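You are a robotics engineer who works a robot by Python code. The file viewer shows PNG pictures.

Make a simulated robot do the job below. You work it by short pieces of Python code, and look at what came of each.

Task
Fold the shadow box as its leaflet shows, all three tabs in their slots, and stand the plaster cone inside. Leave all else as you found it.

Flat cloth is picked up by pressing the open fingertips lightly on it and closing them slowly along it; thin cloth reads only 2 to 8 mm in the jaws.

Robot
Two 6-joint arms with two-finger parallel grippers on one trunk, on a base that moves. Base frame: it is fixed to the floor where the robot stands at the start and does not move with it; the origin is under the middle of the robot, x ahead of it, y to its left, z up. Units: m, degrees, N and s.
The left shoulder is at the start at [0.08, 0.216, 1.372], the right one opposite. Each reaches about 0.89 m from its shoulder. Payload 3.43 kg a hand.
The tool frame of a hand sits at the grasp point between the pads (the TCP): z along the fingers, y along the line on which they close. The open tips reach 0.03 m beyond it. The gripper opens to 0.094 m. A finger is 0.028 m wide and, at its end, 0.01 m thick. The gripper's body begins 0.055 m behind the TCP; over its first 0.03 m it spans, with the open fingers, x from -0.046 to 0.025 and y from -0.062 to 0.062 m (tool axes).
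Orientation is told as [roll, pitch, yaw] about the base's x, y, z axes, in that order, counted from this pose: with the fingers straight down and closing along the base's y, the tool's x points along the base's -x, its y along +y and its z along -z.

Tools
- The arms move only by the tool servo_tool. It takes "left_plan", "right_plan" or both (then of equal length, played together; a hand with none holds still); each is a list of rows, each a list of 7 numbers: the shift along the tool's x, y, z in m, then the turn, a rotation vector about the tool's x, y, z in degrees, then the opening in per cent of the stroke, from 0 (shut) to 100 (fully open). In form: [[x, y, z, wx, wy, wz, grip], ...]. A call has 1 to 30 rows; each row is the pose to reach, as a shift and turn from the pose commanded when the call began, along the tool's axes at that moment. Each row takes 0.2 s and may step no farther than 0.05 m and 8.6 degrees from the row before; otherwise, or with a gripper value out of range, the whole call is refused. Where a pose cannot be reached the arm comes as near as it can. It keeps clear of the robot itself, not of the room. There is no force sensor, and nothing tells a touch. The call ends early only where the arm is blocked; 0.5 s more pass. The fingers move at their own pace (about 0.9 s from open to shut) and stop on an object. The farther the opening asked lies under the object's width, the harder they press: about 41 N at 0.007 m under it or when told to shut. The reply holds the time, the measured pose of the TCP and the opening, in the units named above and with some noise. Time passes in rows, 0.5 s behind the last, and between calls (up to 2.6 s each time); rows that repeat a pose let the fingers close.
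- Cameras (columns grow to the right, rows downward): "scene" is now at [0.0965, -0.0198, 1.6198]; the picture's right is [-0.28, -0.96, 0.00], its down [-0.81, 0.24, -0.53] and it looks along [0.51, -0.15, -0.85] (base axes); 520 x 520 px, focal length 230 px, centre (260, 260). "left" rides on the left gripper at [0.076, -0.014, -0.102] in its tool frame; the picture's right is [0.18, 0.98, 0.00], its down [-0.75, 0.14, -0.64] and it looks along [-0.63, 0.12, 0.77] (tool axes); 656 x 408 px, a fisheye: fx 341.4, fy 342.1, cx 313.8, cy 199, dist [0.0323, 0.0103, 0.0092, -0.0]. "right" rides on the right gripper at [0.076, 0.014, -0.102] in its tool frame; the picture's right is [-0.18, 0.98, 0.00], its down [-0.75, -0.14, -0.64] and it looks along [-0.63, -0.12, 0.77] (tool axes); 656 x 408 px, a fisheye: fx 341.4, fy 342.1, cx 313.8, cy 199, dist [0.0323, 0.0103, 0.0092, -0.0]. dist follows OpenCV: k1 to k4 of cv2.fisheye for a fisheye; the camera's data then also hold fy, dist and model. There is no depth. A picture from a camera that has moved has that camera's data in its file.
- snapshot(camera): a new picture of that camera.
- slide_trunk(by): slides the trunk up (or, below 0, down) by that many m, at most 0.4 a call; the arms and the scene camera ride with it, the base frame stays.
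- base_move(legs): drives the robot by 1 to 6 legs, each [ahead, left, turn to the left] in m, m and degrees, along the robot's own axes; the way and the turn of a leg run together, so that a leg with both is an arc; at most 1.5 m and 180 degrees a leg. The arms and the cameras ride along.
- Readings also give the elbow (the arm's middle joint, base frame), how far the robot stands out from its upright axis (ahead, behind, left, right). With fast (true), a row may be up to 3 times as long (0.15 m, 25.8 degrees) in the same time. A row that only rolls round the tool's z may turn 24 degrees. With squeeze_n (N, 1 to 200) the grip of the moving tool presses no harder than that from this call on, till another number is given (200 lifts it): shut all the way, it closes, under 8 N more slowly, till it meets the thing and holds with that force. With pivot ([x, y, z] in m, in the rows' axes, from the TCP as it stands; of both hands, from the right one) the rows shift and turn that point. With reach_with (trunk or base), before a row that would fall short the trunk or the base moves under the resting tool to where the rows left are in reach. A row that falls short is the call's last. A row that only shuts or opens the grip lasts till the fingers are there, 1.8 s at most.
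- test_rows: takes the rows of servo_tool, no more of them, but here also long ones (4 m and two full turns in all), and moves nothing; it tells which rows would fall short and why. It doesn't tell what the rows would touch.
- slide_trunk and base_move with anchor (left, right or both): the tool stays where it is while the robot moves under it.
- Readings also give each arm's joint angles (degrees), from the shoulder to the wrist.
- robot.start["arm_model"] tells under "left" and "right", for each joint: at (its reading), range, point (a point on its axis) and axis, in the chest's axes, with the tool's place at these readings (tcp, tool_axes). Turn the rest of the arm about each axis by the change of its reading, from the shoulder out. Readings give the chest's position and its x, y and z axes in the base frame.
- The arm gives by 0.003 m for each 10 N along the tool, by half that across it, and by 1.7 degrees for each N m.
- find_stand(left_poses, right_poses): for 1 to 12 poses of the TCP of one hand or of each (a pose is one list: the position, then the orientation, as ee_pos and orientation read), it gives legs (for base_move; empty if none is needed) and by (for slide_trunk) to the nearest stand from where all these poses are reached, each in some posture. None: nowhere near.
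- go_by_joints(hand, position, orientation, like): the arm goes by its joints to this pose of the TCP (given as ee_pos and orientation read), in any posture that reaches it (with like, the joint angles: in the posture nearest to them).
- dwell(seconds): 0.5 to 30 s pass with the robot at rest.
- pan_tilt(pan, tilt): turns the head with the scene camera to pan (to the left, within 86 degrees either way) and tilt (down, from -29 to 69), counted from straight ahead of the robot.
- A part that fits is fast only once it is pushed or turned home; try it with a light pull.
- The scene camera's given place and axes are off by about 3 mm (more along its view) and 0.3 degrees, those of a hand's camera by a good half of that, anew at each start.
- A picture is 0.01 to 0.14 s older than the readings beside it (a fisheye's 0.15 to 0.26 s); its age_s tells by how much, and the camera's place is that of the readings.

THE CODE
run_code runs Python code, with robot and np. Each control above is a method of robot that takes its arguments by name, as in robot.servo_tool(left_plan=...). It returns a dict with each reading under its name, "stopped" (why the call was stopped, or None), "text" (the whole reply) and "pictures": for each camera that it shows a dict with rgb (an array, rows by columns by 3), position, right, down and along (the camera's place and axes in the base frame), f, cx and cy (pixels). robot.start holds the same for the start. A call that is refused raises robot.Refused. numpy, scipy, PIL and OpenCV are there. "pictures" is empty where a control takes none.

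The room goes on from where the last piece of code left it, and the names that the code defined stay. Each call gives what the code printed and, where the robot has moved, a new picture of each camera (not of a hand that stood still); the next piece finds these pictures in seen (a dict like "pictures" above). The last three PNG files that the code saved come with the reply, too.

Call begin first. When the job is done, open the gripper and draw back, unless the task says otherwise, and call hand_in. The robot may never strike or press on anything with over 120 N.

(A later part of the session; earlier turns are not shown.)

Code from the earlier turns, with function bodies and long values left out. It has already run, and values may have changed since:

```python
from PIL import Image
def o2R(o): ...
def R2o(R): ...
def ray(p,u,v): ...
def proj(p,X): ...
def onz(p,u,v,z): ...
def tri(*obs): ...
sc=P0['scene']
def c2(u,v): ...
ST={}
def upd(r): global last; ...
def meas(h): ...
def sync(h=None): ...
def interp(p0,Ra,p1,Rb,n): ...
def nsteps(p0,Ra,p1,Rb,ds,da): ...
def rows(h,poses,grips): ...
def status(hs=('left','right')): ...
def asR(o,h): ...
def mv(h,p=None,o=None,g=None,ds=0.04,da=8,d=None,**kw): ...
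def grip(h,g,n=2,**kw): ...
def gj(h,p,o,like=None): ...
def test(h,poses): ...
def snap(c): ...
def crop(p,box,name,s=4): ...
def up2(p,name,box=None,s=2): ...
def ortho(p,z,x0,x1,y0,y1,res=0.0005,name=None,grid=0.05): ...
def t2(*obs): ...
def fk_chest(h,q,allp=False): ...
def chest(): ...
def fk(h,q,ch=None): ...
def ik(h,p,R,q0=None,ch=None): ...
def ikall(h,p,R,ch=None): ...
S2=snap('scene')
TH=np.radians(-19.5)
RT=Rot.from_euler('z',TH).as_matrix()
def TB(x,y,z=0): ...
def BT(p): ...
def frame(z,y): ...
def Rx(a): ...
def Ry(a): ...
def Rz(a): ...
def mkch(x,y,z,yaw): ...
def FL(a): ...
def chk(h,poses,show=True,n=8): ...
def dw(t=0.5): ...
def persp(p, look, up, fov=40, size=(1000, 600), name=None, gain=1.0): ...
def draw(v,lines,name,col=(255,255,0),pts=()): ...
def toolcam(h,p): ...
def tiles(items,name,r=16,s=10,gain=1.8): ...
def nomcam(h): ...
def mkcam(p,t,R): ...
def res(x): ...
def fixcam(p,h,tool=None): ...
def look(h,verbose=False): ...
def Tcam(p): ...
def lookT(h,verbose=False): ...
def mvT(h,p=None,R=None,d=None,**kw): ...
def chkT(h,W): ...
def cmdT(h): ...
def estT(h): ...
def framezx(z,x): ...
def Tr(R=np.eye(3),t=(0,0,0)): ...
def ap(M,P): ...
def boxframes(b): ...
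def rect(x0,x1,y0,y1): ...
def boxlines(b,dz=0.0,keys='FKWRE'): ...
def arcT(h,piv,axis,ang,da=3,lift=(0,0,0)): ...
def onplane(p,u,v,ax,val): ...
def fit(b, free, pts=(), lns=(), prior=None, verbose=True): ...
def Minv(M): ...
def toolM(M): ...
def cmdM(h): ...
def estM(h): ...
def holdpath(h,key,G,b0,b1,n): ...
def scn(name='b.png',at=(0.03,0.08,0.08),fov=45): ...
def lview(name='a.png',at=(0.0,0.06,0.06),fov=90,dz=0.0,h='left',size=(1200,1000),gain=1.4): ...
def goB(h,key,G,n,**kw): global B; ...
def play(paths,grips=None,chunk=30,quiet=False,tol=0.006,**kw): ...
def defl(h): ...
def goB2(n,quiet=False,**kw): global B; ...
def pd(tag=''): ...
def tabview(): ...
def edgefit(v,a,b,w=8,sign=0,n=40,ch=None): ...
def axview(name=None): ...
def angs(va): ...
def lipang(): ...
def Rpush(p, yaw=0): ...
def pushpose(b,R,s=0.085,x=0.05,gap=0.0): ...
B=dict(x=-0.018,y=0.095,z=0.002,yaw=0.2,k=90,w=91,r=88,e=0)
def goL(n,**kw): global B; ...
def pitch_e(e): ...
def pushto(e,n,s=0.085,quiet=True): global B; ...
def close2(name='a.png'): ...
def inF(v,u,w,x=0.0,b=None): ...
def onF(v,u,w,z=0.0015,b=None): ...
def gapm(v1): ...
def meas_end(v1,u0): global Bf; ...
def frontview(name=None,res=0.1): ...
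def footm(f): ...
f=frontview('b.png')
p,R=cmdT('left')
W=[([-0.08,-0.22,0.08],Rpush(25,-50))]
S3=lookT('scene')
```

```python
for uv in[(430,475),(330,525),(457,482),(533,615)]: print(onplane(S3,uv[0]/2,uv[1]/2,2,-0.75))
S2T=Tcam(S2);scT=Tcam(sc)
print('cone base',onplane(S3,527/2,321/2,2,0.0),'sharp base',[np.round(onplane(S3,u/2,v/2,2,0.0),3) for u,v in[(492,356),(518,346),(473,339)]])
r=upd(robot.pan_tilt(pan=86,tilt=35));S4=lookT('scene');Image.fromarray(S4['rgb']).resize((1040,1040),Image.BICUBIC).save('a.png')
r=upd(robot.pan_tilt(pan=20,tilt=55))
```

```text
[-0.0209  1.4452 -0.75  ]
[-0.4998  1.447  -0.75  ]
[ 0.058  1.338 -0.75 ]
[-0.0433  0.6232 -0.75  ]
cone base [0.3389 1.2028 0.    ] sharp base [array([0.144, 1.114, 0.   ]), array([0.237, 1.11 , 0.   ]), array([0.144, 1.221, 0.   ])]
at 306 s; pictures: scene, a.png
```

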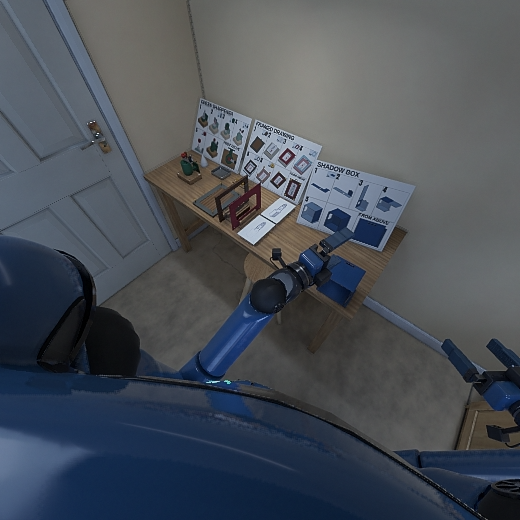

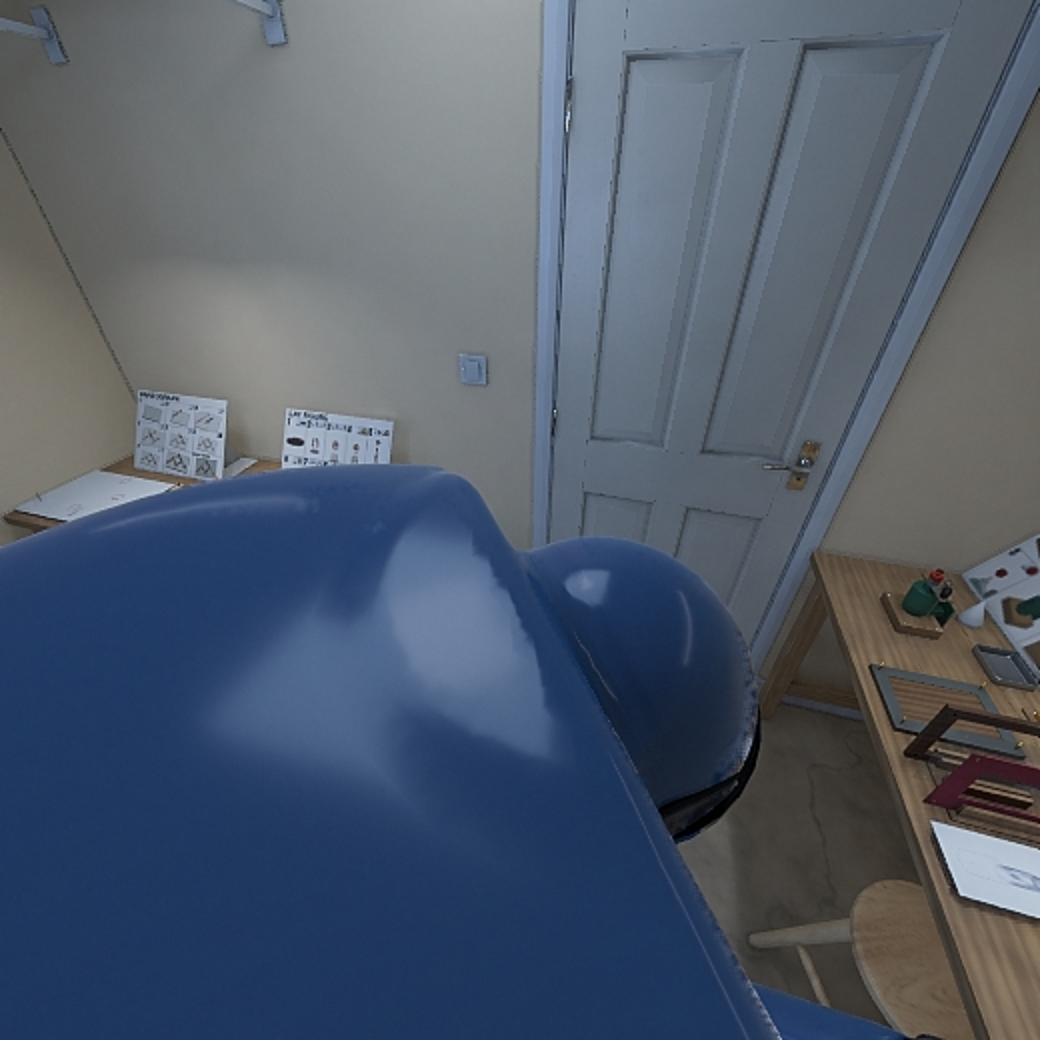

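```python
print('table2',onplane(S4,393/2,462/2,1,1.3),onplane(S4,5/2,517/2,2,0.0),'stool foot',onplane(S4,750/2,942/2,2,-0.75),'seat',onplane(S4,850/2,930/2,2,-0.29))
def drive(xT,yT,hdg):
    c,Rc=chest();yaw=np.degrees(np.arctan2(Rc[1,0],Rc[0,0]));d=Rz(-yaw)@(TB(xT,yT,0)-c)
    r=upd(robot.base_move(legs=[[float(d[0]),float(d[1]),float(hdg+np.degrees(TH)-yaw)]]));print(r['stopped']);dw();sync()
    c,Rc=chest();print(BT(c),np.degrees(np.arctan2(Rc[1,0],Rc[0,0]))-np.degrees(TH),ST['stands out'])
drive(-0.56,0.76,19.5)
r=upd(robot.pan_tilt(pan=10,tilt=45));S5=lookT('scene')
vs=persp(S5,[0.25,1.1,0],[0,0,1],40,(1300,1000),'a.png',gain=1.3)
```

```text
table2 [-1.3115  1.3     0.1681] [-2.5585  0.8786  0.    ] stool foot [-0.0541  0.6231 -0.75  ] seat [-0.0041  0.5499 -0.29  ]
None
[-0.5553  0.7601  0.6006] 19.030185137921027 [0.511, 0.376, 0.346, 0.51]
at 312 s; pictures: scene, right, left, a.png
```

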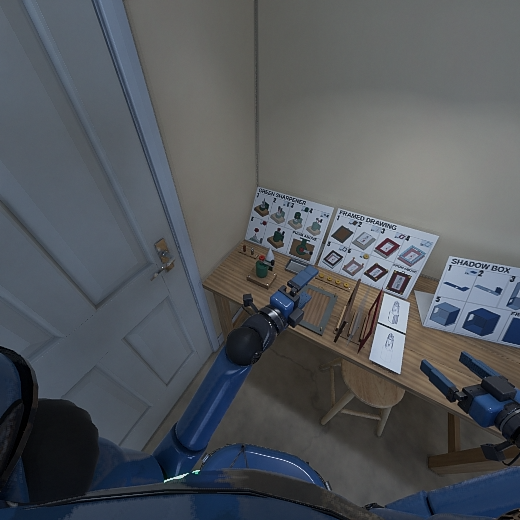

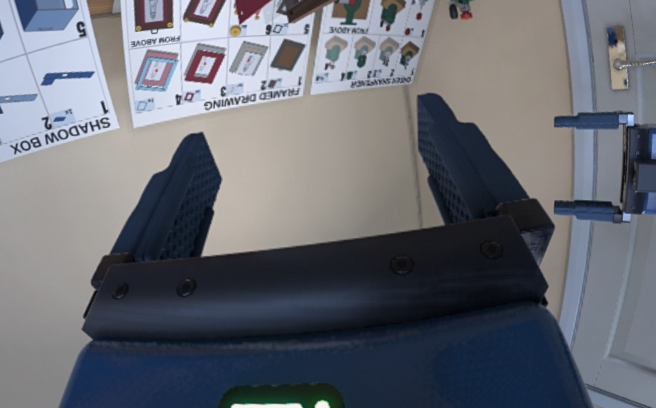

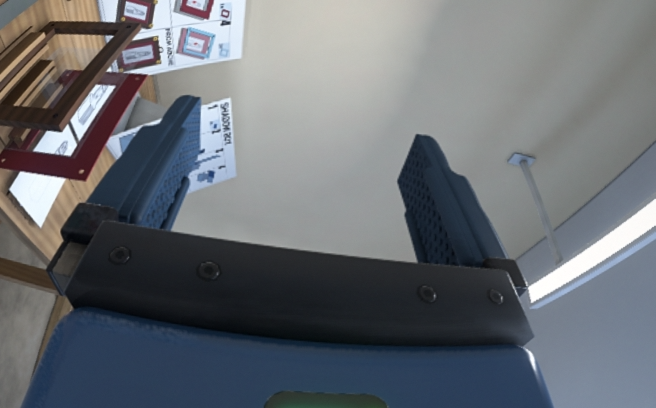

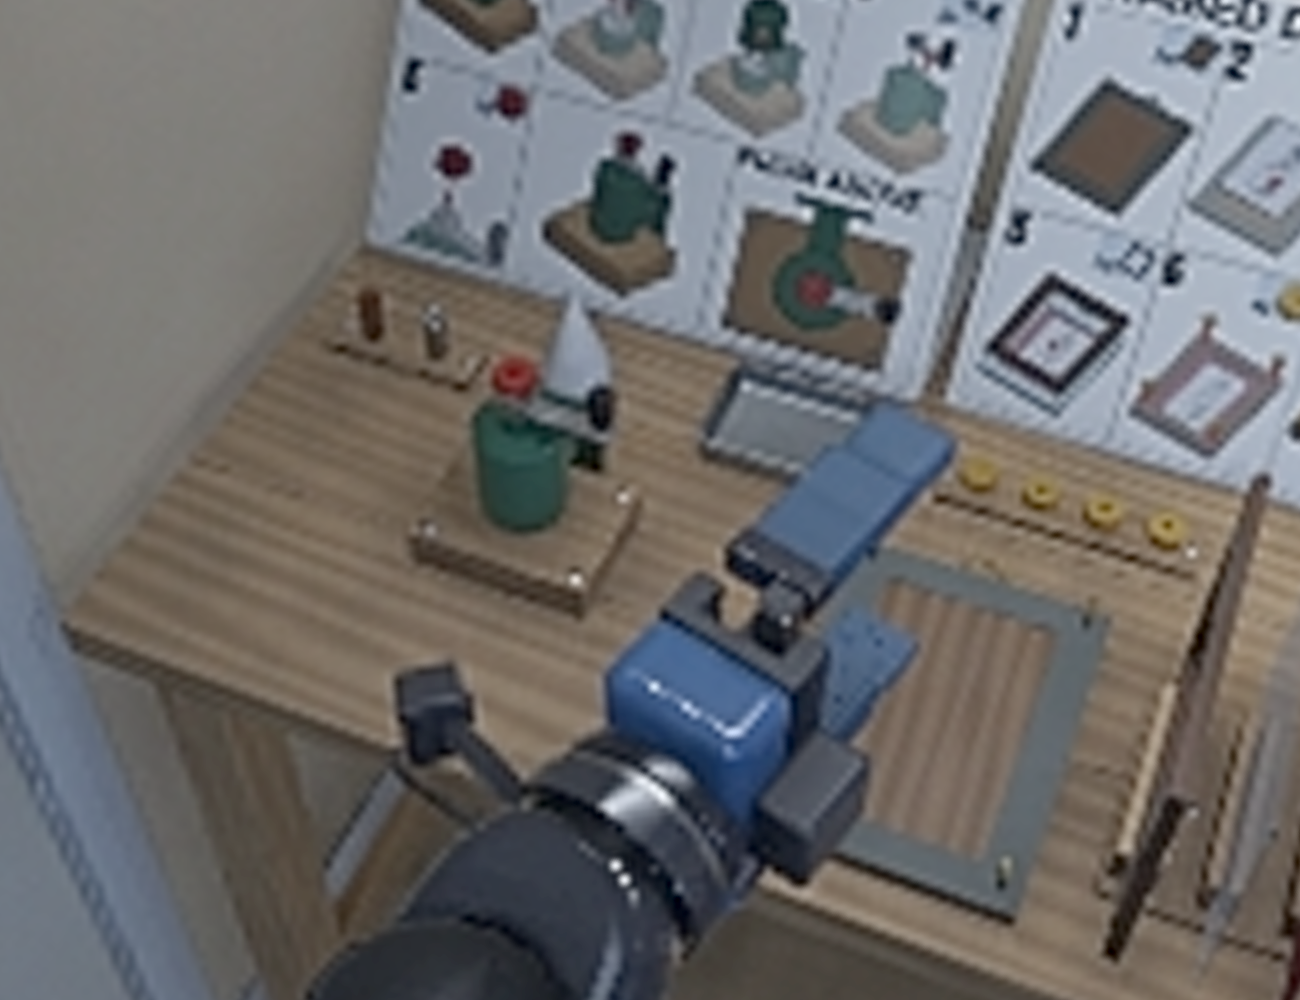

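```python
def Rh(hdg,pitch,roll=0): # fingers along heading (table frame), pitched down; roll 0 = camera below, 180 = camera above
    return Rz(hdg)@Ry(pitch)@Rx(roll)@framezx([1,0,0],[0,0,-1])
print(cmdT('left'))
W=[([0.0,0.98,0.36],Rh(20,45)),([0.12,1.04,0.28],Rh(25,60)),([0.17,0.98,0.25],Rh(50,55))]
chkT('left',W)
```

```text
(array([-0.0936,  0.8843,  0.4043]), array([[ 0.2571,  0.0046,  0.9664],
       [ 0.9664, -0.003 , -0.2571],
       [ 0.0017,  1.    , -0.0052]]))
[-27  25 115 -20 -98  18] margin 13 min|j6| 41 res 0.0
[-18  43  72 -12 -87  22] margin 18 min|j6| 87 res 0.0
[-28  61  28 -31 -72  64] margin 26 min|j6| 72 res 0.0
every row is in reach
at 312 s; pictures: scene
```

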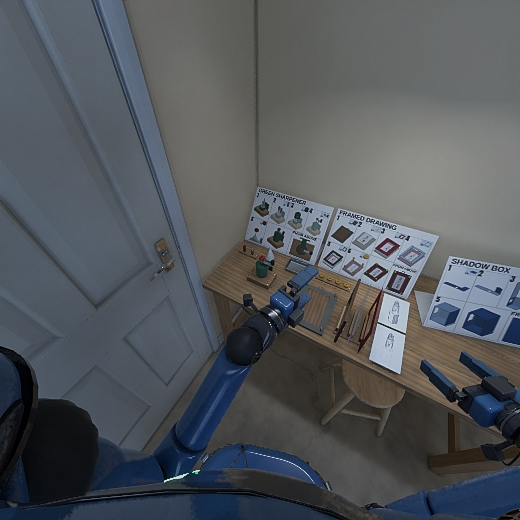

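```python
mvT('left',*W[0],quiet=True);mvT('left',*W[1],quiet=True);dw();C1=lookT('left',True)
mvT('left',*W[2],quiet=True);dw();C2=lookT('left',True)
c1=persp(C1,[0.32,1.16,0.03],[0,0,1],60,(1300,900),'a.png',gain=1.3);c2_=persp(C2,[0.32,1.16,0.03],[0,0,1],60,(1300,900),'b.png',gain=1.3)
```

```text
left vs cmd mm: cam [ 0.9  1.3 -3.7] ee [-0.5  0.4 -2.8] fk [-1.1  0.4 -1.4]
left vs cmd mm: cam [ 1.5  0.8 -4.2] ee [ 0.9 -0.7 -4.3] fk [-0.1  0.6 -3.4]
at 319 s; pictures: scene, left, a.png, b.png
```

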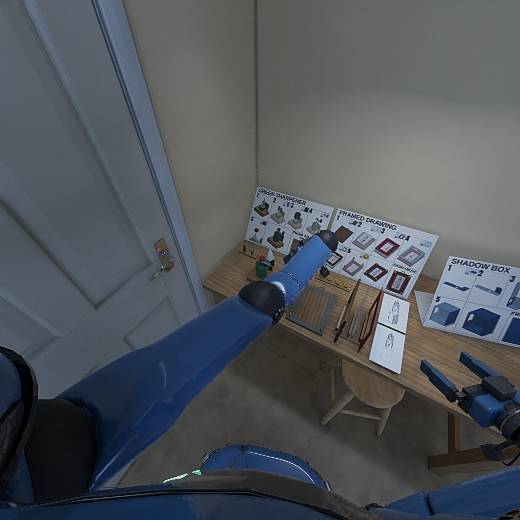

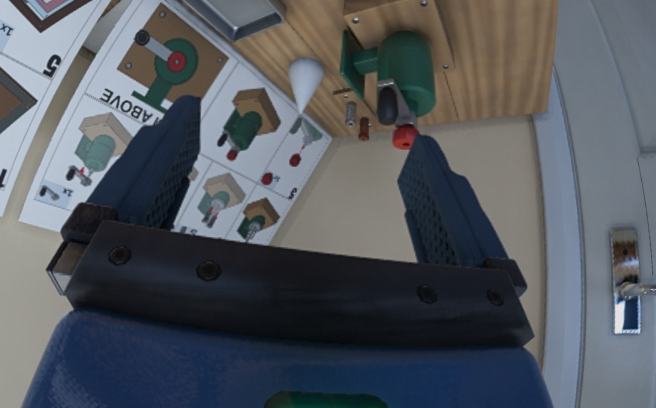

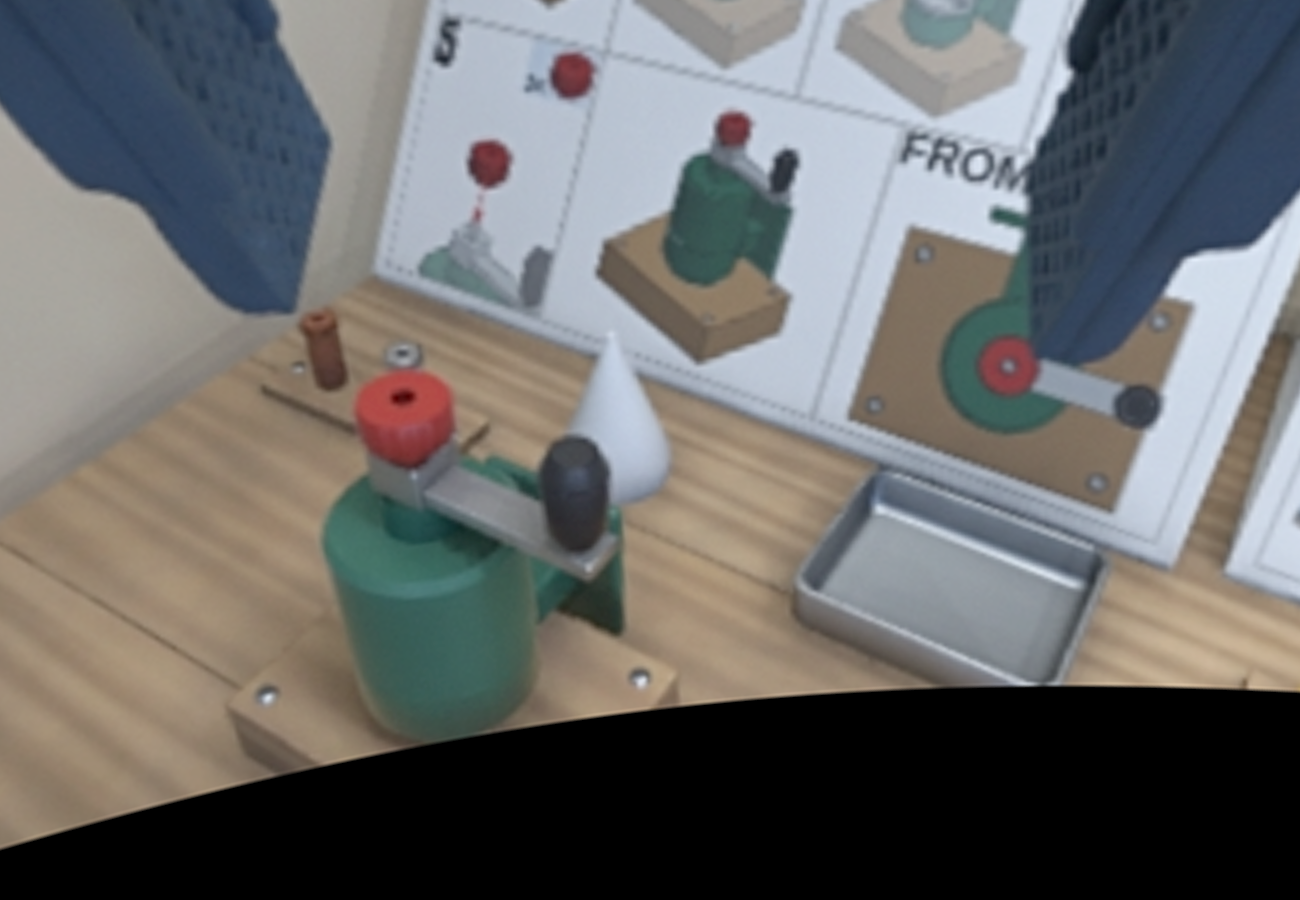

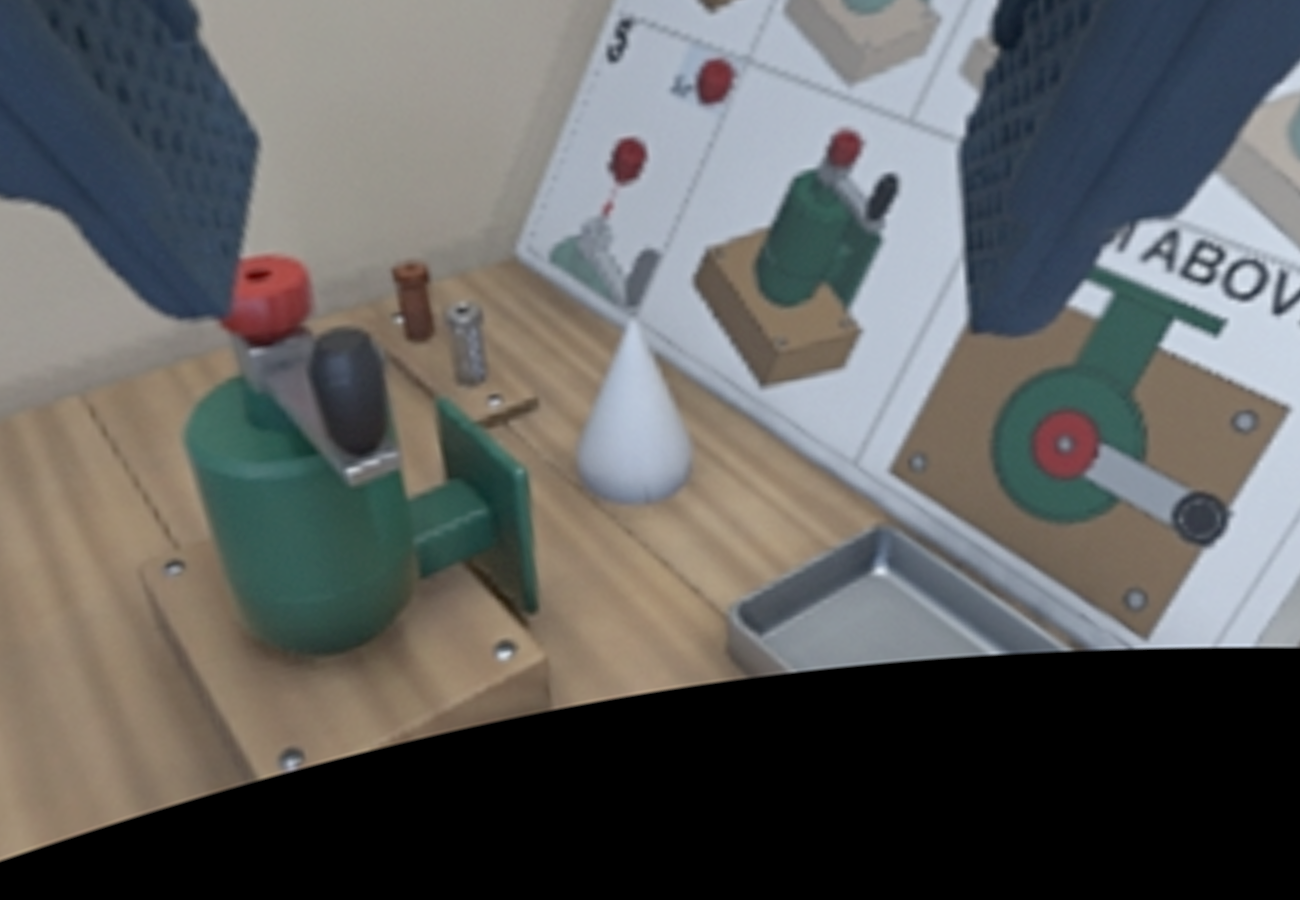

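```python
print('apex',tri((c1,611,330),(c2_,632,313)))
print('knob top',tri((c1,573,445),(c2_,347,335)),'red',tri((c1,403,397),(c2_,257,274)))
print('plate R top',tri((c1,620,508),(c2_,523,468)),'plate L',tri((c1,490,459),(c2_,442,399)))
print('base screw',tri((c1,640,679),(c2_,505,651)))
print('tray BL',tri((c1,884,467),(c2_,885,526)),'tray FL',tri((c1,797,588),(c2_,729,615)))
print('tray BR',onplane(c1,1107,553,2,0.02))
print('leaflet',tri((c1,376,275),(c2_,517,258)),onplane(c1,1168,567,2,0.003),'label5',tri((c1,447,43),(c2_,620,42)),'F',tri((c1,1135,405),(c2_,1199,517)))
for uv in[(577,460),(692,460),(636,504)]: print(onplane(c2_,*uv,2,0))
print(onplane(c1,670,462,2,0),onplane(c1,620,503,2,0))
print('bushes',tri((c1,402,353),(c2_,464,311)))
im=ortho(S5,0.0,0.0,0.5,0.6,1.45,0.0007,'a.png')
```

```text
apex (array([0.3291, 1.1832, 0.0763]), [0.0007, 0.0007])
knob top (array([0.186 , 1.1014, 0.1556]), [0.0002, 0.0002]) red (array([0.1846, 1.1532, 0.1505]), [0.0004, 0.0004])
plate R top (array([0.2431, 1.1255, 0.0769]), [0.0002, 0.0002]) plate L (array([0.2445, 1.1792, 0.0736]), [0.0006, 0.0006])
base screw (array([0.2186, 1.1034, 0.0303]), [0.0003, 0.0003])
tray BL (array([0.3599, 1.0744, 0.0283]), [0.0006, 0.0006]) tray FL (array([0.2901, 1.0793, 0.0211]), [0.0005, 0.0005])
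tray BR [0.3672 0.9858 0.02  ]
leaflet (array([0.3966, 1.3789, 0.0033]), [0.0, 0.0]) [0.3909 0.9633 0.003 ] label5 (array([0.4583, 1.3628, 0.1136]), [0.0006, 0.0006]) F (array([0.419 , 0.9959, 0.0526]), [0.0, 0.0])
[0.3164 1.2061 0.    ]
[0.3551 1.1758 0.    ]
[0.318  1.1667 0.    ]
[0.3477 1.1662 0.    ] [0.3139 1.1712 0.    ]
bushes (array([0.3074, 1.2774, 0.0437]), [0.0004, 0.0004])
at 319 s; pictures: a.png
```

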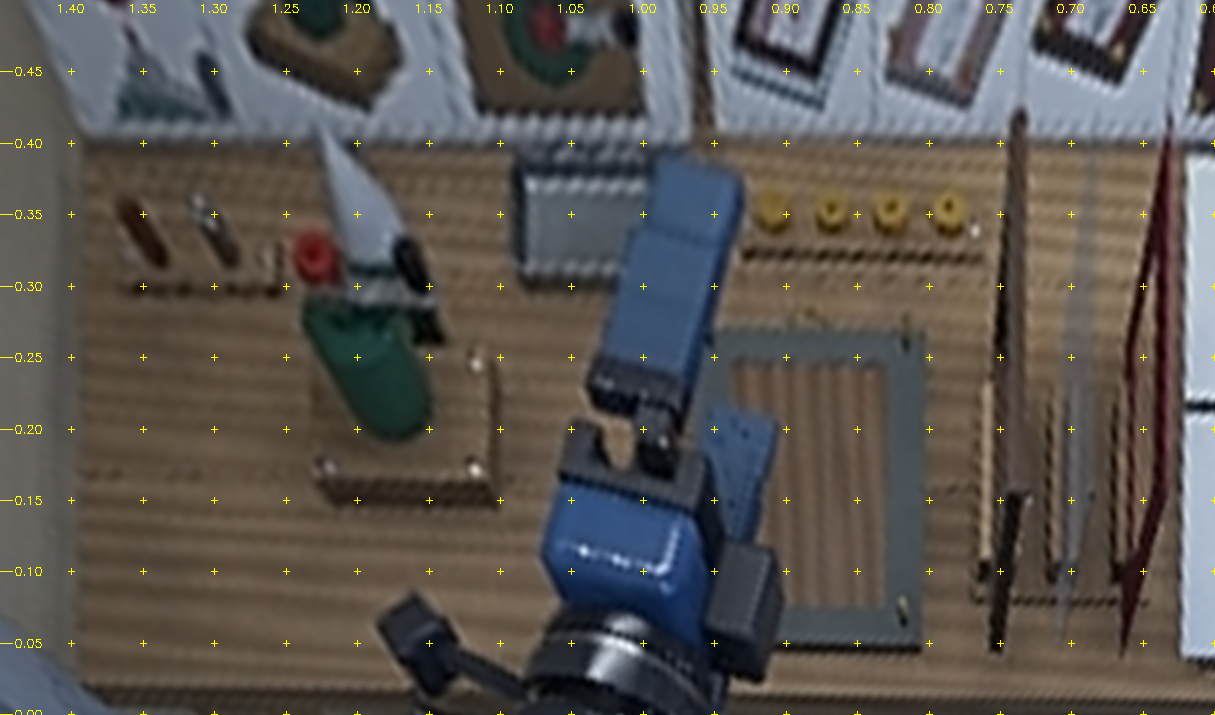

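```python
dw(0.5); sync(); status()
```

```text
left [0.9462 0.5636 0.9956] [0.0, -34.9, 30.4] gap 0.0941 err mm [0. 0. 0.] deg [0. 0. 0.] q [-27.8, 61.8, 0.0, 26.4, -31.0, -71.1, 64.4]
right [0.5535 0.2144 1.0806] [0.1, -65.2, 19.6] gap 0.0939 err mm [0. 0. 0.] deg [0. 0. 0.] q [63.7, -7.0, 0.0, 137.8, 67.3, -101.6, -50.2]
at 319 s; pictures: scene
```

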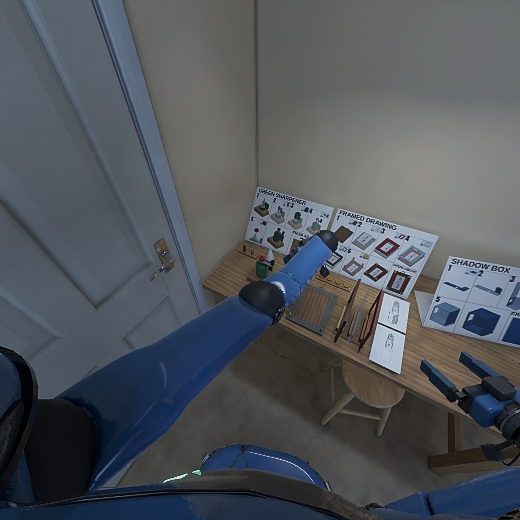

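```python
P=lookT('left')
print(P.keys())
print(P['position'],P['along'])
v=persp(P,np.array([0.33,1.18,0.04]),np.array([0,0,1.]),fov=50,size=(1100,800),name='a.png',gain=1.4)
S=lookT('scene')
v2=persp(S,np.array([0.28,1.12,0.04]),np.array([0,0,1.]),fov=35,size=(1100,800),name='b.png',gain=1.3)
print(cmdT('left'))
print(chest())
print(ST.keys())
```

```text
dict_keys(['position', 'right', 'down', 'along', 'f', 'cx', 'cy', 'fy', 'dist', 'model', 'age_s', 'rgb', 'tool', 'raw'])
[0.1027 0.882  0.2857] [ 0.5208  0.8108 -0.2673]
(array([0.1709, 0.9799, 0.2456]), array([[-0.5283, -0.7649,  0.3685],
       [-0.6274,  0.6441,  0.4376],
       [-0.5721,  0.    , -0.8202]]))
(array([0.1874, 0.5997, 1.3502]), array([[ 1.    ,  0.0082,  0.0003],
       [-0.0082,  1.    , -0.0002],
       [-0.0003,  0.0002,  1.    ]]))
dict_keys(['stopped', 'clock', 'left_ee_pos', 'left_orientation', 'left_finger_gap', 'left_joint angles', 'left_elbow', 'right_ee_pos', 'right_orientation', 'right_finger_gap', 'right_joint angles', 'right_elbow', 'trunk travel left (down, up)', 'robot x, y, heading', 'stands out', 'chest position', 'chest axes', 'head pan, tilt', 'arm_model', "left joints allow a turn about the tool's z of", 'taken', 'left hand out of reach, approached as far as the arm can', "right joints allow a turn about the tool's z of"])
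at 319 s; pictures: a.png, b.png
```

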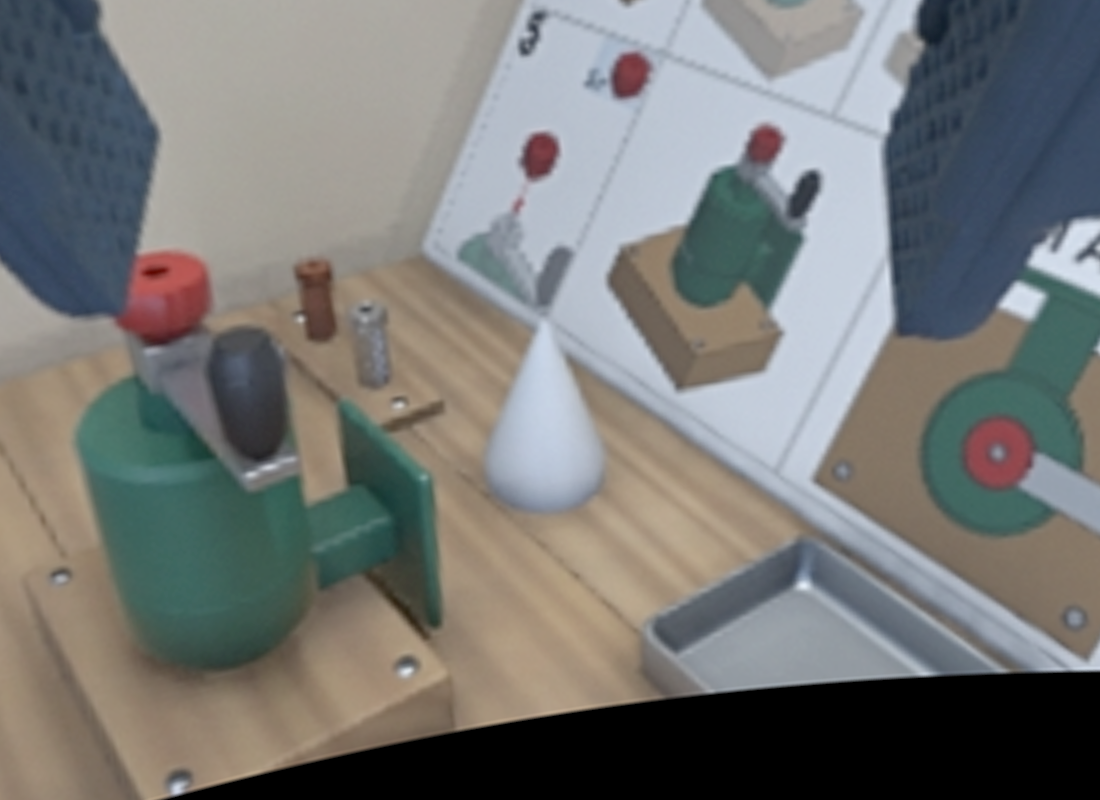

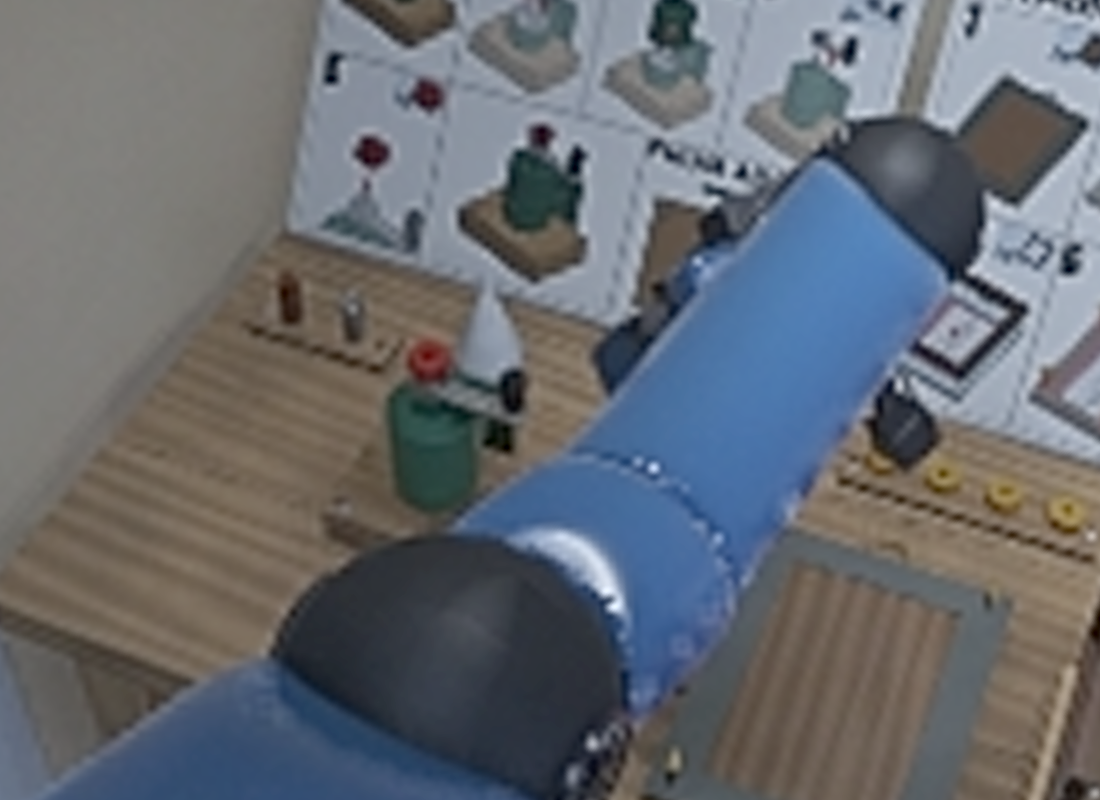

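```python
print(ST['stands out'],ST['trunk travel left (down, up)'],ST['robot x, y, heading'],ST['left_elbow'],ST['right_elbow'])
q=np.array(ST['left_joint angles'])
r=fk('left',q); print(type(r),len(r)); print(r)
print(mkch(0.1874,0.5997,1.35,-0.5))
print(ik('left',r[0],r[1]))
print(ikall('left',r[0],r[1]))
for h in ['left','right']:
    am=robot.start['arm_model'][h]
    print(am)
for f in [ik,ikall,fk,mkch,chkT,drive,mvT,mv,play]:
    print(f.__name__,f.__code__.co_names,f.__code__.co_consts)
```

```text
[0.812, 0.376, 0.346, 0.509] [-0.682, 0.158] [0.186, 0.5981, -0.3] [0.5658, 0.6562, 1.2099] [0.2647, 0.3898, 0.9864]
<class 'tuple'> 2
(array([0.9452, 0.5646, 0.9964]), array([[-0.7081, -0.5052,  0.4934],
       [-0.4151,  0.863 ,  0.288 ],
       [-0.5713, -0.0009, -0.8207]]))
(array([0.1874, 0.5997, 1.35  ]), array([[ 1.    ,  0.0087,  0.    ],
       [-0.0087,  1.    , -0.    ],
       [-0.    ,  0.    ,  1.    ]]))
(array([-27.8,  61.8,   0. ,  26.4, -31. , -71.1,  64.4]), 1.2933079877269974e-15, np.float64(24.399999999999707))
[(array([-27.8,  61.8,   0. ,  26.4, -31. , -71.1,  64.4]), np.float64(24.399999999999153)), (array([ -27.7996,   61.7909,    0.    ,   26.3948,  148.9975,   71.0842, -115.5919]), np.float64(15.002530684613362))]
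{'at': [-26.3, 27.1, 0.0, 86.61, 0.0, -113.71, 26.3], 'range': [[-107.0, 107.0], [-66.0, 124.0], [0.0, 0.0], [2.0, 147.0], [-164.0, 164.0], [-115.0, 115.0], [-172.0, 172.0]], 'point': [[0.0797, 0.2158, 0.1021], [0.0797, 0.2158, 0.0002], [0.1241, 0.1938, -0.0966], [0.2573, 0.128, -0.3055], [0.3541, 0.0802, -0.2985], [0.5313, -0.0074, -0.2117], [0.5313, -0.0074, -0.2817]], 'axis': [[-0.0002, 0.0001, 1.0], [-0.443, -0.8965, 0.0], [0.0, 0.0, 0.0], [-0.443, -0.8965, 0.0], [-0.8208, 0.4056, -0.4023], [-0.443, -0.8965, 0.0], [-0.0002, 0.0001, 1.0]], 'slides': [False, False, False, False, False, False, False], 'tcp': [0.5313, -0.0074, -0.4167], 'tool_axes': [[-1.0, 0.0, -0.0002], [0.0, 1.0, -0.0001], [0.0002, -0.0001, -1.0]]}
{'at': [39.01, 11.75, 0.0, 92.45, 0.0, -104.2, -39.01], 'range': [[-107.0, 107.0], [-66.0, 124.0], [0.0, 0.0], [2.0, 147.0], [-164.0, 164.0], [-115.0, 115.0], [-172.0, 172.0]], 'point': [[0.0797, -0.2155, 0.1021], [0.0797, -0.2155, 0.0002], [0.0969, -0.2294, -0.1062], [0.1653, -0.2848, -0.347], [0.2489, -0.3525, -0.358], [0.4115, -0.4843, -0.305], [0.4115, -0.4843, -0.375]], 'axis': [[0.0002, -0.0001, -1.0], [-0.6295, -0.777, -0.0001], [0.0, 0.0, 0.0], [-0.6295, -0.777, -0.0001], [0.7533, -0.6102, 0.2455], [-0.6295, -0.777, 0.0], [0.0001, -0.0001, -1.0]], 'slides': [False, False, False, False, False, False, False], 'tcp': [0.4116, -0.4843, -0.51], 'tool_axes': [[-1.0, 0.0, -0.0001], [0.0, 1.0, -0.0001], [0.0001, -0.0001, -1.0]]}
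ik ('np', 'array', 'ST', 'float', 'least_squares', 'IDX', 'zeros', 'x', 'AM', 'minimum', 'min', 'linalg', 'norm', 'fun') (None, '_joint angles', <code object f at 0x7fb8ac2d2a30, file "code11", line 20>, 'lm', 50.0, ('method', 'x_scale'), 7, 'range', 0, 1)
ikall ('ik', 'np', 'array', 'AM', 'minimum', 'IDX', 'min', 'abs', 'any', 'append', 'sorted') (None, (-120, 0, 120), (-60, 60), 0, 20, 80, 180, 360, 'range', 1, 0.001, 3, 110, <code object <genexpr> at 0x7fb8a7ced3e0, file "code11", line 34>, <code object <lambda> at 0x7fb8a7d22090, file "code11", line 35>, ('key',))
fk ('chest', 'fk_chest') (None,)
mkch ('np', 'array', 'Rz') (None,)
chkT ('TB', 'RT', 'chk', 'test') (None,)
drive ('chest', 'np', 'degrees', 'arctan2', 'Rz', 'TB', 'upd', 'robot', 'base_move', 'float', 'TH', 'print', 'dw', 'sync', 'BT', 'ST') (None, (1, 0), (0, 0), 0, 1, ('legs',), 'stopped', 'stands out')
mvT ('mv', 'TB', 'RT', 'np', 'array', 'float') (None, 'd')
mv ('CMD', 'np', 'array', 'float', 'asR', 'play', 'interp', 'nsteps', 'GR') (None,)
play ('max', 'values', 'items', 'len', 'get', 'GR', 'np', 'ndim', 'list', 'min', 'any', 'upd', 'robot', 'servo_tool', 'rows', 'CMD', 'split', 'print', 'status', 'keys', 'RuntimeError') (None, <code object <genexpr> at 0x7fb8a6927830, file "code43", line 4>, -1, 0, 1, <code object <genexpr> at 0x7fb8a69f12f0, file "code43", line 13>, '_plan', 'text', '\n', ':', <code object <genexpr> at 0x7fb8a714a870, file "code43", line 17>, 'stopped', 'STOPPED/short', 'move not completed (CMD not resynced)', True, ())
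at 319 s; pictures: none, as the robot has not moved
```

```python
from scipy.spatial.transform import Rotation as Rot
def jpts(h,q,ch):
    am=robot.start['arm_model'][h]
    at=np.array(am['at']); pts=np.array(am['point']); ax=np.array(am['axis'])
    R=np.eye(3); t=np.zeros(3); out=[]
    for i in range(7):
        out.append(R@pts[i]+t)
        if np.linalg.norm(ax[i])<0.5: continue
        Ri=Rot.from_rotvec(ax[i]/np.linalg.norm(ax[i])*np.radians(q[i]-at[i])).as_matrix()
        ti=pts[i]-Ri@pts[i]
        t=R@ti+t; R=R@Ri
    out.append(R@np.array(am['tcp'])+t)
    return np.array([BT(ch[0]+ch[1]@p) for p in out])
print(jpts('left',q,chest()).round(3), BT(np.array(ST['left_elbow'])))
def chT(x,y,z,hdg):
    p=TB(x,y,0); return mkch(p[0],p[1],z,hdg+TH)
print(TH, chT(-0.555,0.76,1.35,19))
OBS={'sharp_base':((0.14,1.09,0),(0.235,1.22,0.03)),'sharp':((0.15,1.085,0),(0.222,1.19,0.16)),'plate':((0.22,1.12,0),(0.25,1.185,0.08)),
 'tray':((0.285,0.98,0),(0.372,1.085,0.027)),'rack':((0.285,1.245,0),(0.335,1.365,0.052)),'nuts':((0.325,0.755,0),(0.375,0.935,0.03)),
 'flat':((0.04,0.80,0),(0.27,0.97,0.035)),'stand':((0.04,0.64,0),(0.31,0.77,0.19)),'table':((0,0,-0.05),(0.6,1.39,0)),'door':((-2,1.445,-1),(1,1.6,2)),'handle':((-0.25,1.37,0.2),(-0.08,1.45,0.3))}
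def dobs(p):
    p=np.atleast_2d(p); res={}
    for k,(a,b) in OBS.items():
        res[k]=np.linalg.norm(np.maximum(0,np.maximum(np.array(a)-p,p-np.array(b))),axis=1)
    n=np.array([-0.114,0,0.065]); n/=np.linalg.norm(n)
    res['leaf']=(p-np.array([0.393,0,0]))@n
    return res
def armclear(J):
    segs=[(J[1],J[3],0.06),(J[3],J[4],0.06),(J[4],J[5],0.045),(J[5],J[6],0.045)]
    best=(9,None)
    for i,(a,b,r) in enumerate(segs):
        p=a+np.linspace(0,1,12)[:,None]*(b-a)
        for k,d in dobs(p).items():
            if d.min()-r<best[0]: best=(d.min()-r,(i,k))
    return best
cone=np.array([0.331,1.185,0.0])
import itertools,time
t0=time.time()
res=[]
for h in ['left','right']:
  for (x,y) in [(-0.47,0.85),(-0.45,0.95)]:
    for hd in ([-40,-20,0] if h=='left' else [20,40,60]):
      for z in [1.05,1.15,1.25]:
        ch=chT(x,y,z,hd)
        for hh,pp in [(80,30)]:
            R=Rh(hh,pp,180); p=cone+[0,0,0.045]-0.012*R[:,2]*[1,1,0]
            s=ikall(h,TB(*p),RT@R,ch)
            for qq,m in s[:1]:
                J=jpts(h,qq,ch); c=armclear(J)
                print(h,x,y,hd,z,qq.round(0),round(m),round(c[0],3),c[1],'elbow',J[3].round(2))
print(time.time()-t0)
```

```text
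[[-0.551  0.991  0.702]
 [-0.551  0.991  0.6  ]
 [-0.457  0.976  0.549]
 [-0.218  0.939  0.462]
 [-0.119  0.924  0.422]
 [ 0.094  0.891  0.415]
 [ 0.12   0.922  0.357]
 [ 0.17   0.98   0.246]] [-0.2186  0.9402  0.4599]
-0.34033920413889424 (array([0.1885, 0.5987, 1.35  ]), array([[ 0.9474, -0.3199,  0.    ],
       [ 0.3199,  0.9474,  0.    ],
       [ 0.    ,  0.    ,  1.    ]]))
left -0.47 0.85 -40 1.05 [ 19.  50.   0.  56. 121.  91.  72.] 24 0.006 (1, 'flat') elbow [-0.02  1.01  0.1 ]
left -0.47 0.85 -40 1.15 [ 19.  50.   0.  38. 120.  82.  88.] 33 0.035 (2, 'sharp') elbow [-0.02  1.01  0.2 ]
left -0.45 0.95 -40 1.05 [  9.  48.   0.  59. 118. 100.  76.] 15 0.009 (2, 'sharp') elbow [-0.01  1.06  0.09]
left -0.45 0.95 -40 1.15 [  9.  47.   0.  43. 120.  92.  91.] 23 0.009 (2, 'sharp') elbow [-0.01  1.06  0.18]
right -0.47 0.85 20 1.05 [ 14.  53.   0.  50.  50. -68. 121.] 47 0.004 (1, 'flat') elbow [0.01 0.87 0.11]
right -0.47 0.85 20 1.15 [ 14.  56.   0.  27.  59. -56. 102.] 25 0.041 (3, 'tray') elbow [0.02 0.87 0.23]
right -0.47 0.85 40 1.05 [ 40.  42.   0.  72.  50. -79. 126.] 36 -0.038 (1, 'flat') elbow [0.01 0.9  0.06]
right -0.47 0.85 40 1.15 [ 40.  39.   0.  59.  54. -69. 113.] 46 0.023 (1, 'flat') elbow [-0.    0.89  0.14]
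right -0.47 0.85 40 1.25 [ 40.  44.   0.  31.  64. -57.  91.] 29 0.041 (3, 'tray') elbow [0.02 0.9  0.27]
right -0.47 0.85 60 1.05 [  67.   38.    0.   79. -126.   86.  -56.] 29 -0.052 (1, 'flat') elbow [0.   0.94 0.04]
right -0.47 0.85 60 1.15 [  67.   34.    0.   67. -125.   78.  -69.] 37 0.01 (1, 'flat') elbow [-0.01  0.94  0.12]
right -0.47 0.85 60 1.25 [ 67.  36.   0.  45.  61. -67.  94.] 40 0.041 (3, 'tray') elbow [-0.    0.94  0.23]
right -0.45 0.95 20 1.05 [  22.   42.    0.   72. -128.   81.  -56.] 34 -0.038 (1, 'flat') elbow [0.01 0.91 0.05]
right -0.45 0.95 20 1.15 [ 22.  39.   0.  59.  55. -71. 111.] 44 0.023 (1, 'flat') elbow [-0.01  0.91  0.14]
right -0.45 0.95 20 1.25 [ 22.  44.   0.  31.  64. -60.  90.] 29 0.041 (3, 'tray') elbow [0.01 0.91 0.26]
right -0.45 0.95 40 1.05 [  49.   35.    0.   85. -126.   89.  -55.] 26 -0.06 (1, 'flat') elbow [0.01 0.95 0.02]
right -0.45 0.95 40 1.15 [  49.   30.    0.   74. -124.   81.  -67.] 34 -0.001 (1, 'flat') elbow [-0.01  0.95  0.11]
right -0.45 0.95 40 1.25 [ 49.  31.   0.  55.  60. -71.  97.] 44 0.041 (3, 'tray') elbow [-0.01  0.95  0.21]
right -0.45 0.95 60 1.05 [  78.   33.    0.   87. -121.   96.  -58.] 19 -0.042 (0, 'table') elbow [0.01 0.99 0.02]
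right -0.45 0.95 60 1.15 [  78.   29.    0.   77. -122.   88.  -71.] 27 0.001 (1, 'flat') elbow [-0.02  0.99  0.1 ]
right -0.45 0.95 60 1.25 [ 78.  29.   0.  58.  60. -79.  93.] 29 0.041 (3, 'tray') elbow [-0.02  0.99  0.2 ]
51.384987115859985
at 319 s; pictures: none, as the robot has not moved
```

```python
def chT(x,y,z,hdg):
    p=TB(x,y,0); return mkch(p[0],p[1],z,hdg+np.degrees(TH))
def gp(c,hh,pp=30,zc=0.043,ahead=0.010):
    R=Rh(hh,pp,180); return np.array(c,float)+[0,0,zc]-ahead*R[:,2],R
def rep(h,p,R,ch,q0,tag=''):
    qq,e,m=ik(h,TB(*p),RT@R,q0,ch); J=jpts(h,qq,ch); c=armclear(J)
    print(tag,np.round(p,3),qq.round(0),'err',round(e,4),'marg',round(m),'clr',round(c[0],3),c[1],'elbow',J[3].round(2)); return qq
q0=np.array([22,44,0,31,64,-60,90.])
for st in [(-0.47,0.92,1.22,42),(-0.46,0.93,1.23,48)]:
    ch=chT(*st); print(st)
    p,R=gp(cone,80)
    rep('right',p,R,ch,q0,'grasp')
    rep('right',p-0.07*R[:,2],R,ch,q0,'pre')
    rep('right',p+[0,0,0.1],R,ch,q0,'lift')
    rep('right',p+[-0.03,-0.1,0.2],R,ch,q0,'high')
    rep('right',np.array([0.1,1.0,0.28]),R,ch,q0,'back')
cb=np.array([0.072,0.114,0.0035])
for st in [(-0.555,0.72,1.23,0),(-0.555,0.65,1.23,0),(-0.555,0.55,1.23,0),(-0.555,0.6,1.15,10)]:
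    ch=chT(*st); print(st)
    p,R=gp(cb,0)
    rep('right',p,R,ch,q0,'in')
    rep('right',p+[-0.12,0,0.01],R,ch,q0,'pre')
```

```text
(-0.47, 0.92, 1.22, 42)
grasp [0.329 1.176 0.048] [ 24.  48.   0.  30.  62. -59.  93.] err 0.0 marg 28 clr 0.044 (3, 'tray') elbow [0.01 0.91 0.25]
pre [0.319 1.117 0.083] [ 29.  38.   0.  55.  57. -72. 105.] err 0.0 marg 43 clr 0.051 (1, 'stand') elbow [-0.02  0.87  0.21]
lift [0.329 1.176 0.148] [ 24.  44.   0.  56.  54. -71. 114.] err 0.0 marg 44 clr 0.061 (3, 'sharp') elbow [-0.    0.9   0.23]
high [0.299 1.076 0.248] [ 33.  39.   0.  84.  55. -92. 127.] err 0.0 marg 23 clr 0.037 (1, 'stand') elbow [-0.01  0.85  0.21]
back [0.1  1.   0.28] [  40.   16.    0.  132.   64. -109.  147.] err 0.0 marg 6 clr 0.04 (1, 'stand') elbow [-0.13  0.82  0.13]
(-0.46, 0.93, 1.23, 48)
grasp [0.329 1.176 0.048] [ 32.  39.   0.  45.  60. -65.  98.] err 0.0 marg 43 clr 0.044 (3, 'tray') elbow [-0.    0.92  0.22]
pre [0.319 1.117 0.083] [ 38.  32.   0.  63.  57. -75. 105.] err 0.0 marg 40 clr 0.065 (1, 'stand') elbow [-0.03  0.88  0.19]
lift [0.329 1.176 0.148] [ 32.  37.   0.  66.  54. -75. 115.] err 0.0 marg 40 clr 0.061 (3, 'sharp') elbow [-0.01  0.91  0.21]
high [0.299 1.076 0.248] [ 42.  34.   0.  90.  57. -95. 127.] err 0.0 marg 20 clr 0.048 (1, 'stand') elbow [-0.01  0.87  0.2 ]
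back [0.1  1.   0.28] [  52.   13.    0.  135.   68. -112.  145.] err 0.0 marg 3 clr 0.047 (1, 'stand') elbow [-0.13  0.84  0.13]
(-0.555, 0.72, 1.23, 0)
in [0.063 0.114 0.052] [ 47.  30.   0.  61.  51. -55. 116.] err 0.0 marg 56 clr 0.086 (3, 'table') elbow [-0.33  0.35  0.19]
pre [-0.057  0.114  0.062] [ 58.  17.   0.  84.  52. -69. 116.] err 0.0 marg 46 clr 0.171 (3, 'table') elbow [-0.4   0.39  0.14]
(-0.555, 0.65, 1.23, 0)
in [0.063 0.114 0.052] [ 42.  21.   0.  76.  45. -54. 126.] err 0.0 marg 46 clr 0.086 (3, 'table') elbow [-0.35  0.33  0.15]
pre [-0.057  0.114  0.062] [ 53.   7.   0.  96.  49. -67. 123.] err 0.0 marg 48 clr 0.171 (3, 'table') elbow [-0.42  0.37  0.13]
(-0.555, 0.55, 1.23, 0)
in [0.063 0.114 0.052] [ 31.  11.   0.  90.  36. -51. 139.] err 0.0 marg 33 clr 0.086 (3, 'table') elbow [-0.39  0.28  0.13]
pre [-0.057  0.114  0.062] [ 42.  -4.   0. 109.  42. -61. 132.] err 0.0 marg 38 clr 0.171 (3, 'table') elbow [-0.47  0.33  0.12]
(-0.555, 0.6, 1.15, 10)
in [0.063 0.114 0.052] [ 52.  15.   0.  99.  39. -67. 139.] err 0.0 marg 33 clr 0.086 (3, 'table') elbow [-0.34  0.32  0.06]
pre [-0.057  0.114  0.062] [ 65.   3.   0. 116.  46. -79. 134.] err 0.0 marg 31 clr 0.171 (3, 'table') elbow [-0.41  0.35  0.04]
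at 319 s; pictures: none, as the robot has not moved
```

```python
ch=chest(); ql=np.array(ST['left_joint angles'])
W=[(np.array([0.12,0.95,0.33]),Rh(40,55)),(np.array([-0.02,0.88,0.38]),Rh(20,55)),(np.array([-0.15,0.83,0.40]),Rh(0,55))]
for p,R in W: ql=rep('left',p,R,ch,ql)
chkT('left',W)
```

```text
[0.12 0.95 0.33] [-30.  48.   0.  69. -27. -93.  44.] err 0.0 marg 22 clr 0.237 (3, 'stand') elbow [-0.26  0.93  0.39]
 [-0.02  0.88  0.38] [ -39.   33.    0.  110.  -23. -113.   25.] err 0.0 marg 2 clr 0.294 (3, 'stand') elbow [-0.34  0.91  0.32]
 [-0.15  0.83  0.4 ] [ -49.   24.    0.  136.  -21. -126.   12.] err 0.0 marg -11 clr 0.364 (1, 'stand') elbow [-0.39  0.9   0.28]
[-30  48  69 -27 -93  44] margin 22 min|j6| 75 res 0.0
[ -39   33  110  -23 -113   25] margin 2 min|j6| 96 res 0.0
[ -49   24  136  -21 -126   12] margin -11 min|j6| 115 res 0.0
left hand would fall short: row 3 (row 3: joint 5 at its end (1 is at the shoulder); short by 0.119 m and 16.0 degrees; the last pose is in reach with the trunk moved by 0.1 m; with reach_with the robot looks for a place from which the rows are in reach)
at 319 s; pictures: scene
```

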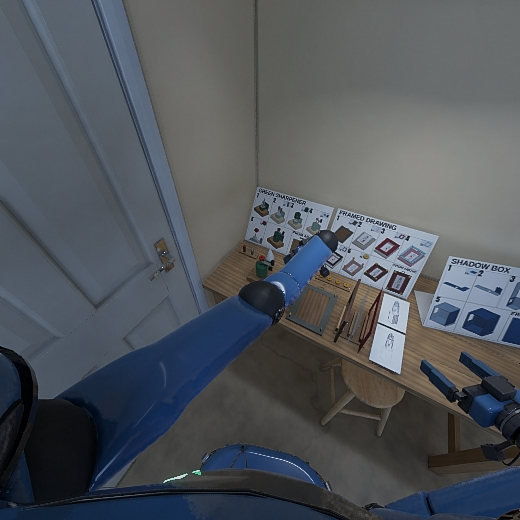

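```python
ql=np.array(ST['left_joint angles'])
W=[(np.array([0.12,0.95,0.35]),Rh(40,45)),(np.array([0.0,0.89,0.42]),Rh(20,32)),(np.array([-0.10,0.84,0.45]),Rh(-5,20))]
ok=True
for p,R in W:
    ql=rep('left',p,R,ch,ql)
chkT('left',W)
```

```text
[0.12 0.95 0.35] [-32.  45.   0.  75. -35. -89.  44.] err 0.0 marg 26 clr 0.237 (3, 'stand') elbow [-0.28  0.93  0.37]
 [0.   0.89 0.42] [-41.  28.   0. 116. -35. -93.  24.] err 0.0 marg 22 clr 0.3 (3, 'stand') elbow [-0.37  0.91  0.3 ]
 [-0.1   0.84  0.45] [-46.  12.   0. 140. -21. -85.  10.] err 0.0 marg 7 clr 0.369 (3, 'stand') elbow [-0.45  0.94  0.25]
[-32  45  75 -35 -89  44] margin 26 min|j6| 76 res 0.0
[-41  28 116 -35 -93  24] margin 22 min|j6| 90 res 0.0
[-46  12 140 -21 -85  10] margin 7 min|j6| 85 res 0.0
every row is in reach
at 319 s; pictures: scene
```

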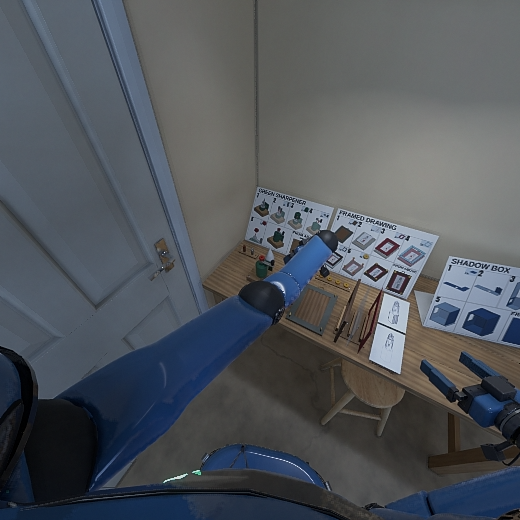

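```python
for p,R in W: mvT('left',p,R,quiet=True)
dw(0.5); sync(); status()
drive(-0.47,0.92,48)
status()
upd(robot.pan_tilt(pan=-25,tilt=48)); dw(0.5)
S=lookT('scene')
```

```text
left [0.6427 0.5228 1.2037] [0.3, -70.2, -24.5] gap 0.0941 err mm [0. 0. 0.] deg [0. 0. 0.] q [-46.7, 12.9, 0.0, 141.2, -21.5, -85.7, 9.8]
right [0.5526 0.216  1.0799] [0.1, -65.2, 19.6] gap 0.0939 err mm [0. 0. 0.] deg [0. 0. 0.] q [63.7, -7.0, 0.0, 137.8, 67.3, -101.6, -50.2]
None
[-0.5118  0.9364  0.6011] 47.68472307462011 [0.508, 0.412, 0.35, 0.509]
left [0.7223 0.9009 1.206 ] [0.1, -70.2, 4.3] gap 0.0941 err mm [0. 0. 0.] deg [0. 0. 0.] q [-46.7, 13.0, 0.0, 141.2, -21.5, -85.8, 9.7]
right [0.7931 0.5884 1.0803] [0.1, -65.3, 48.4] gap 0.0939 err mm [0. 0. 0.] deg [0. 0. 0.] q [63.7, -7.0, 0.0, 137.8, 67.3, -101.6, -50.2]
at 329 s; pictures: scene, right, left
```

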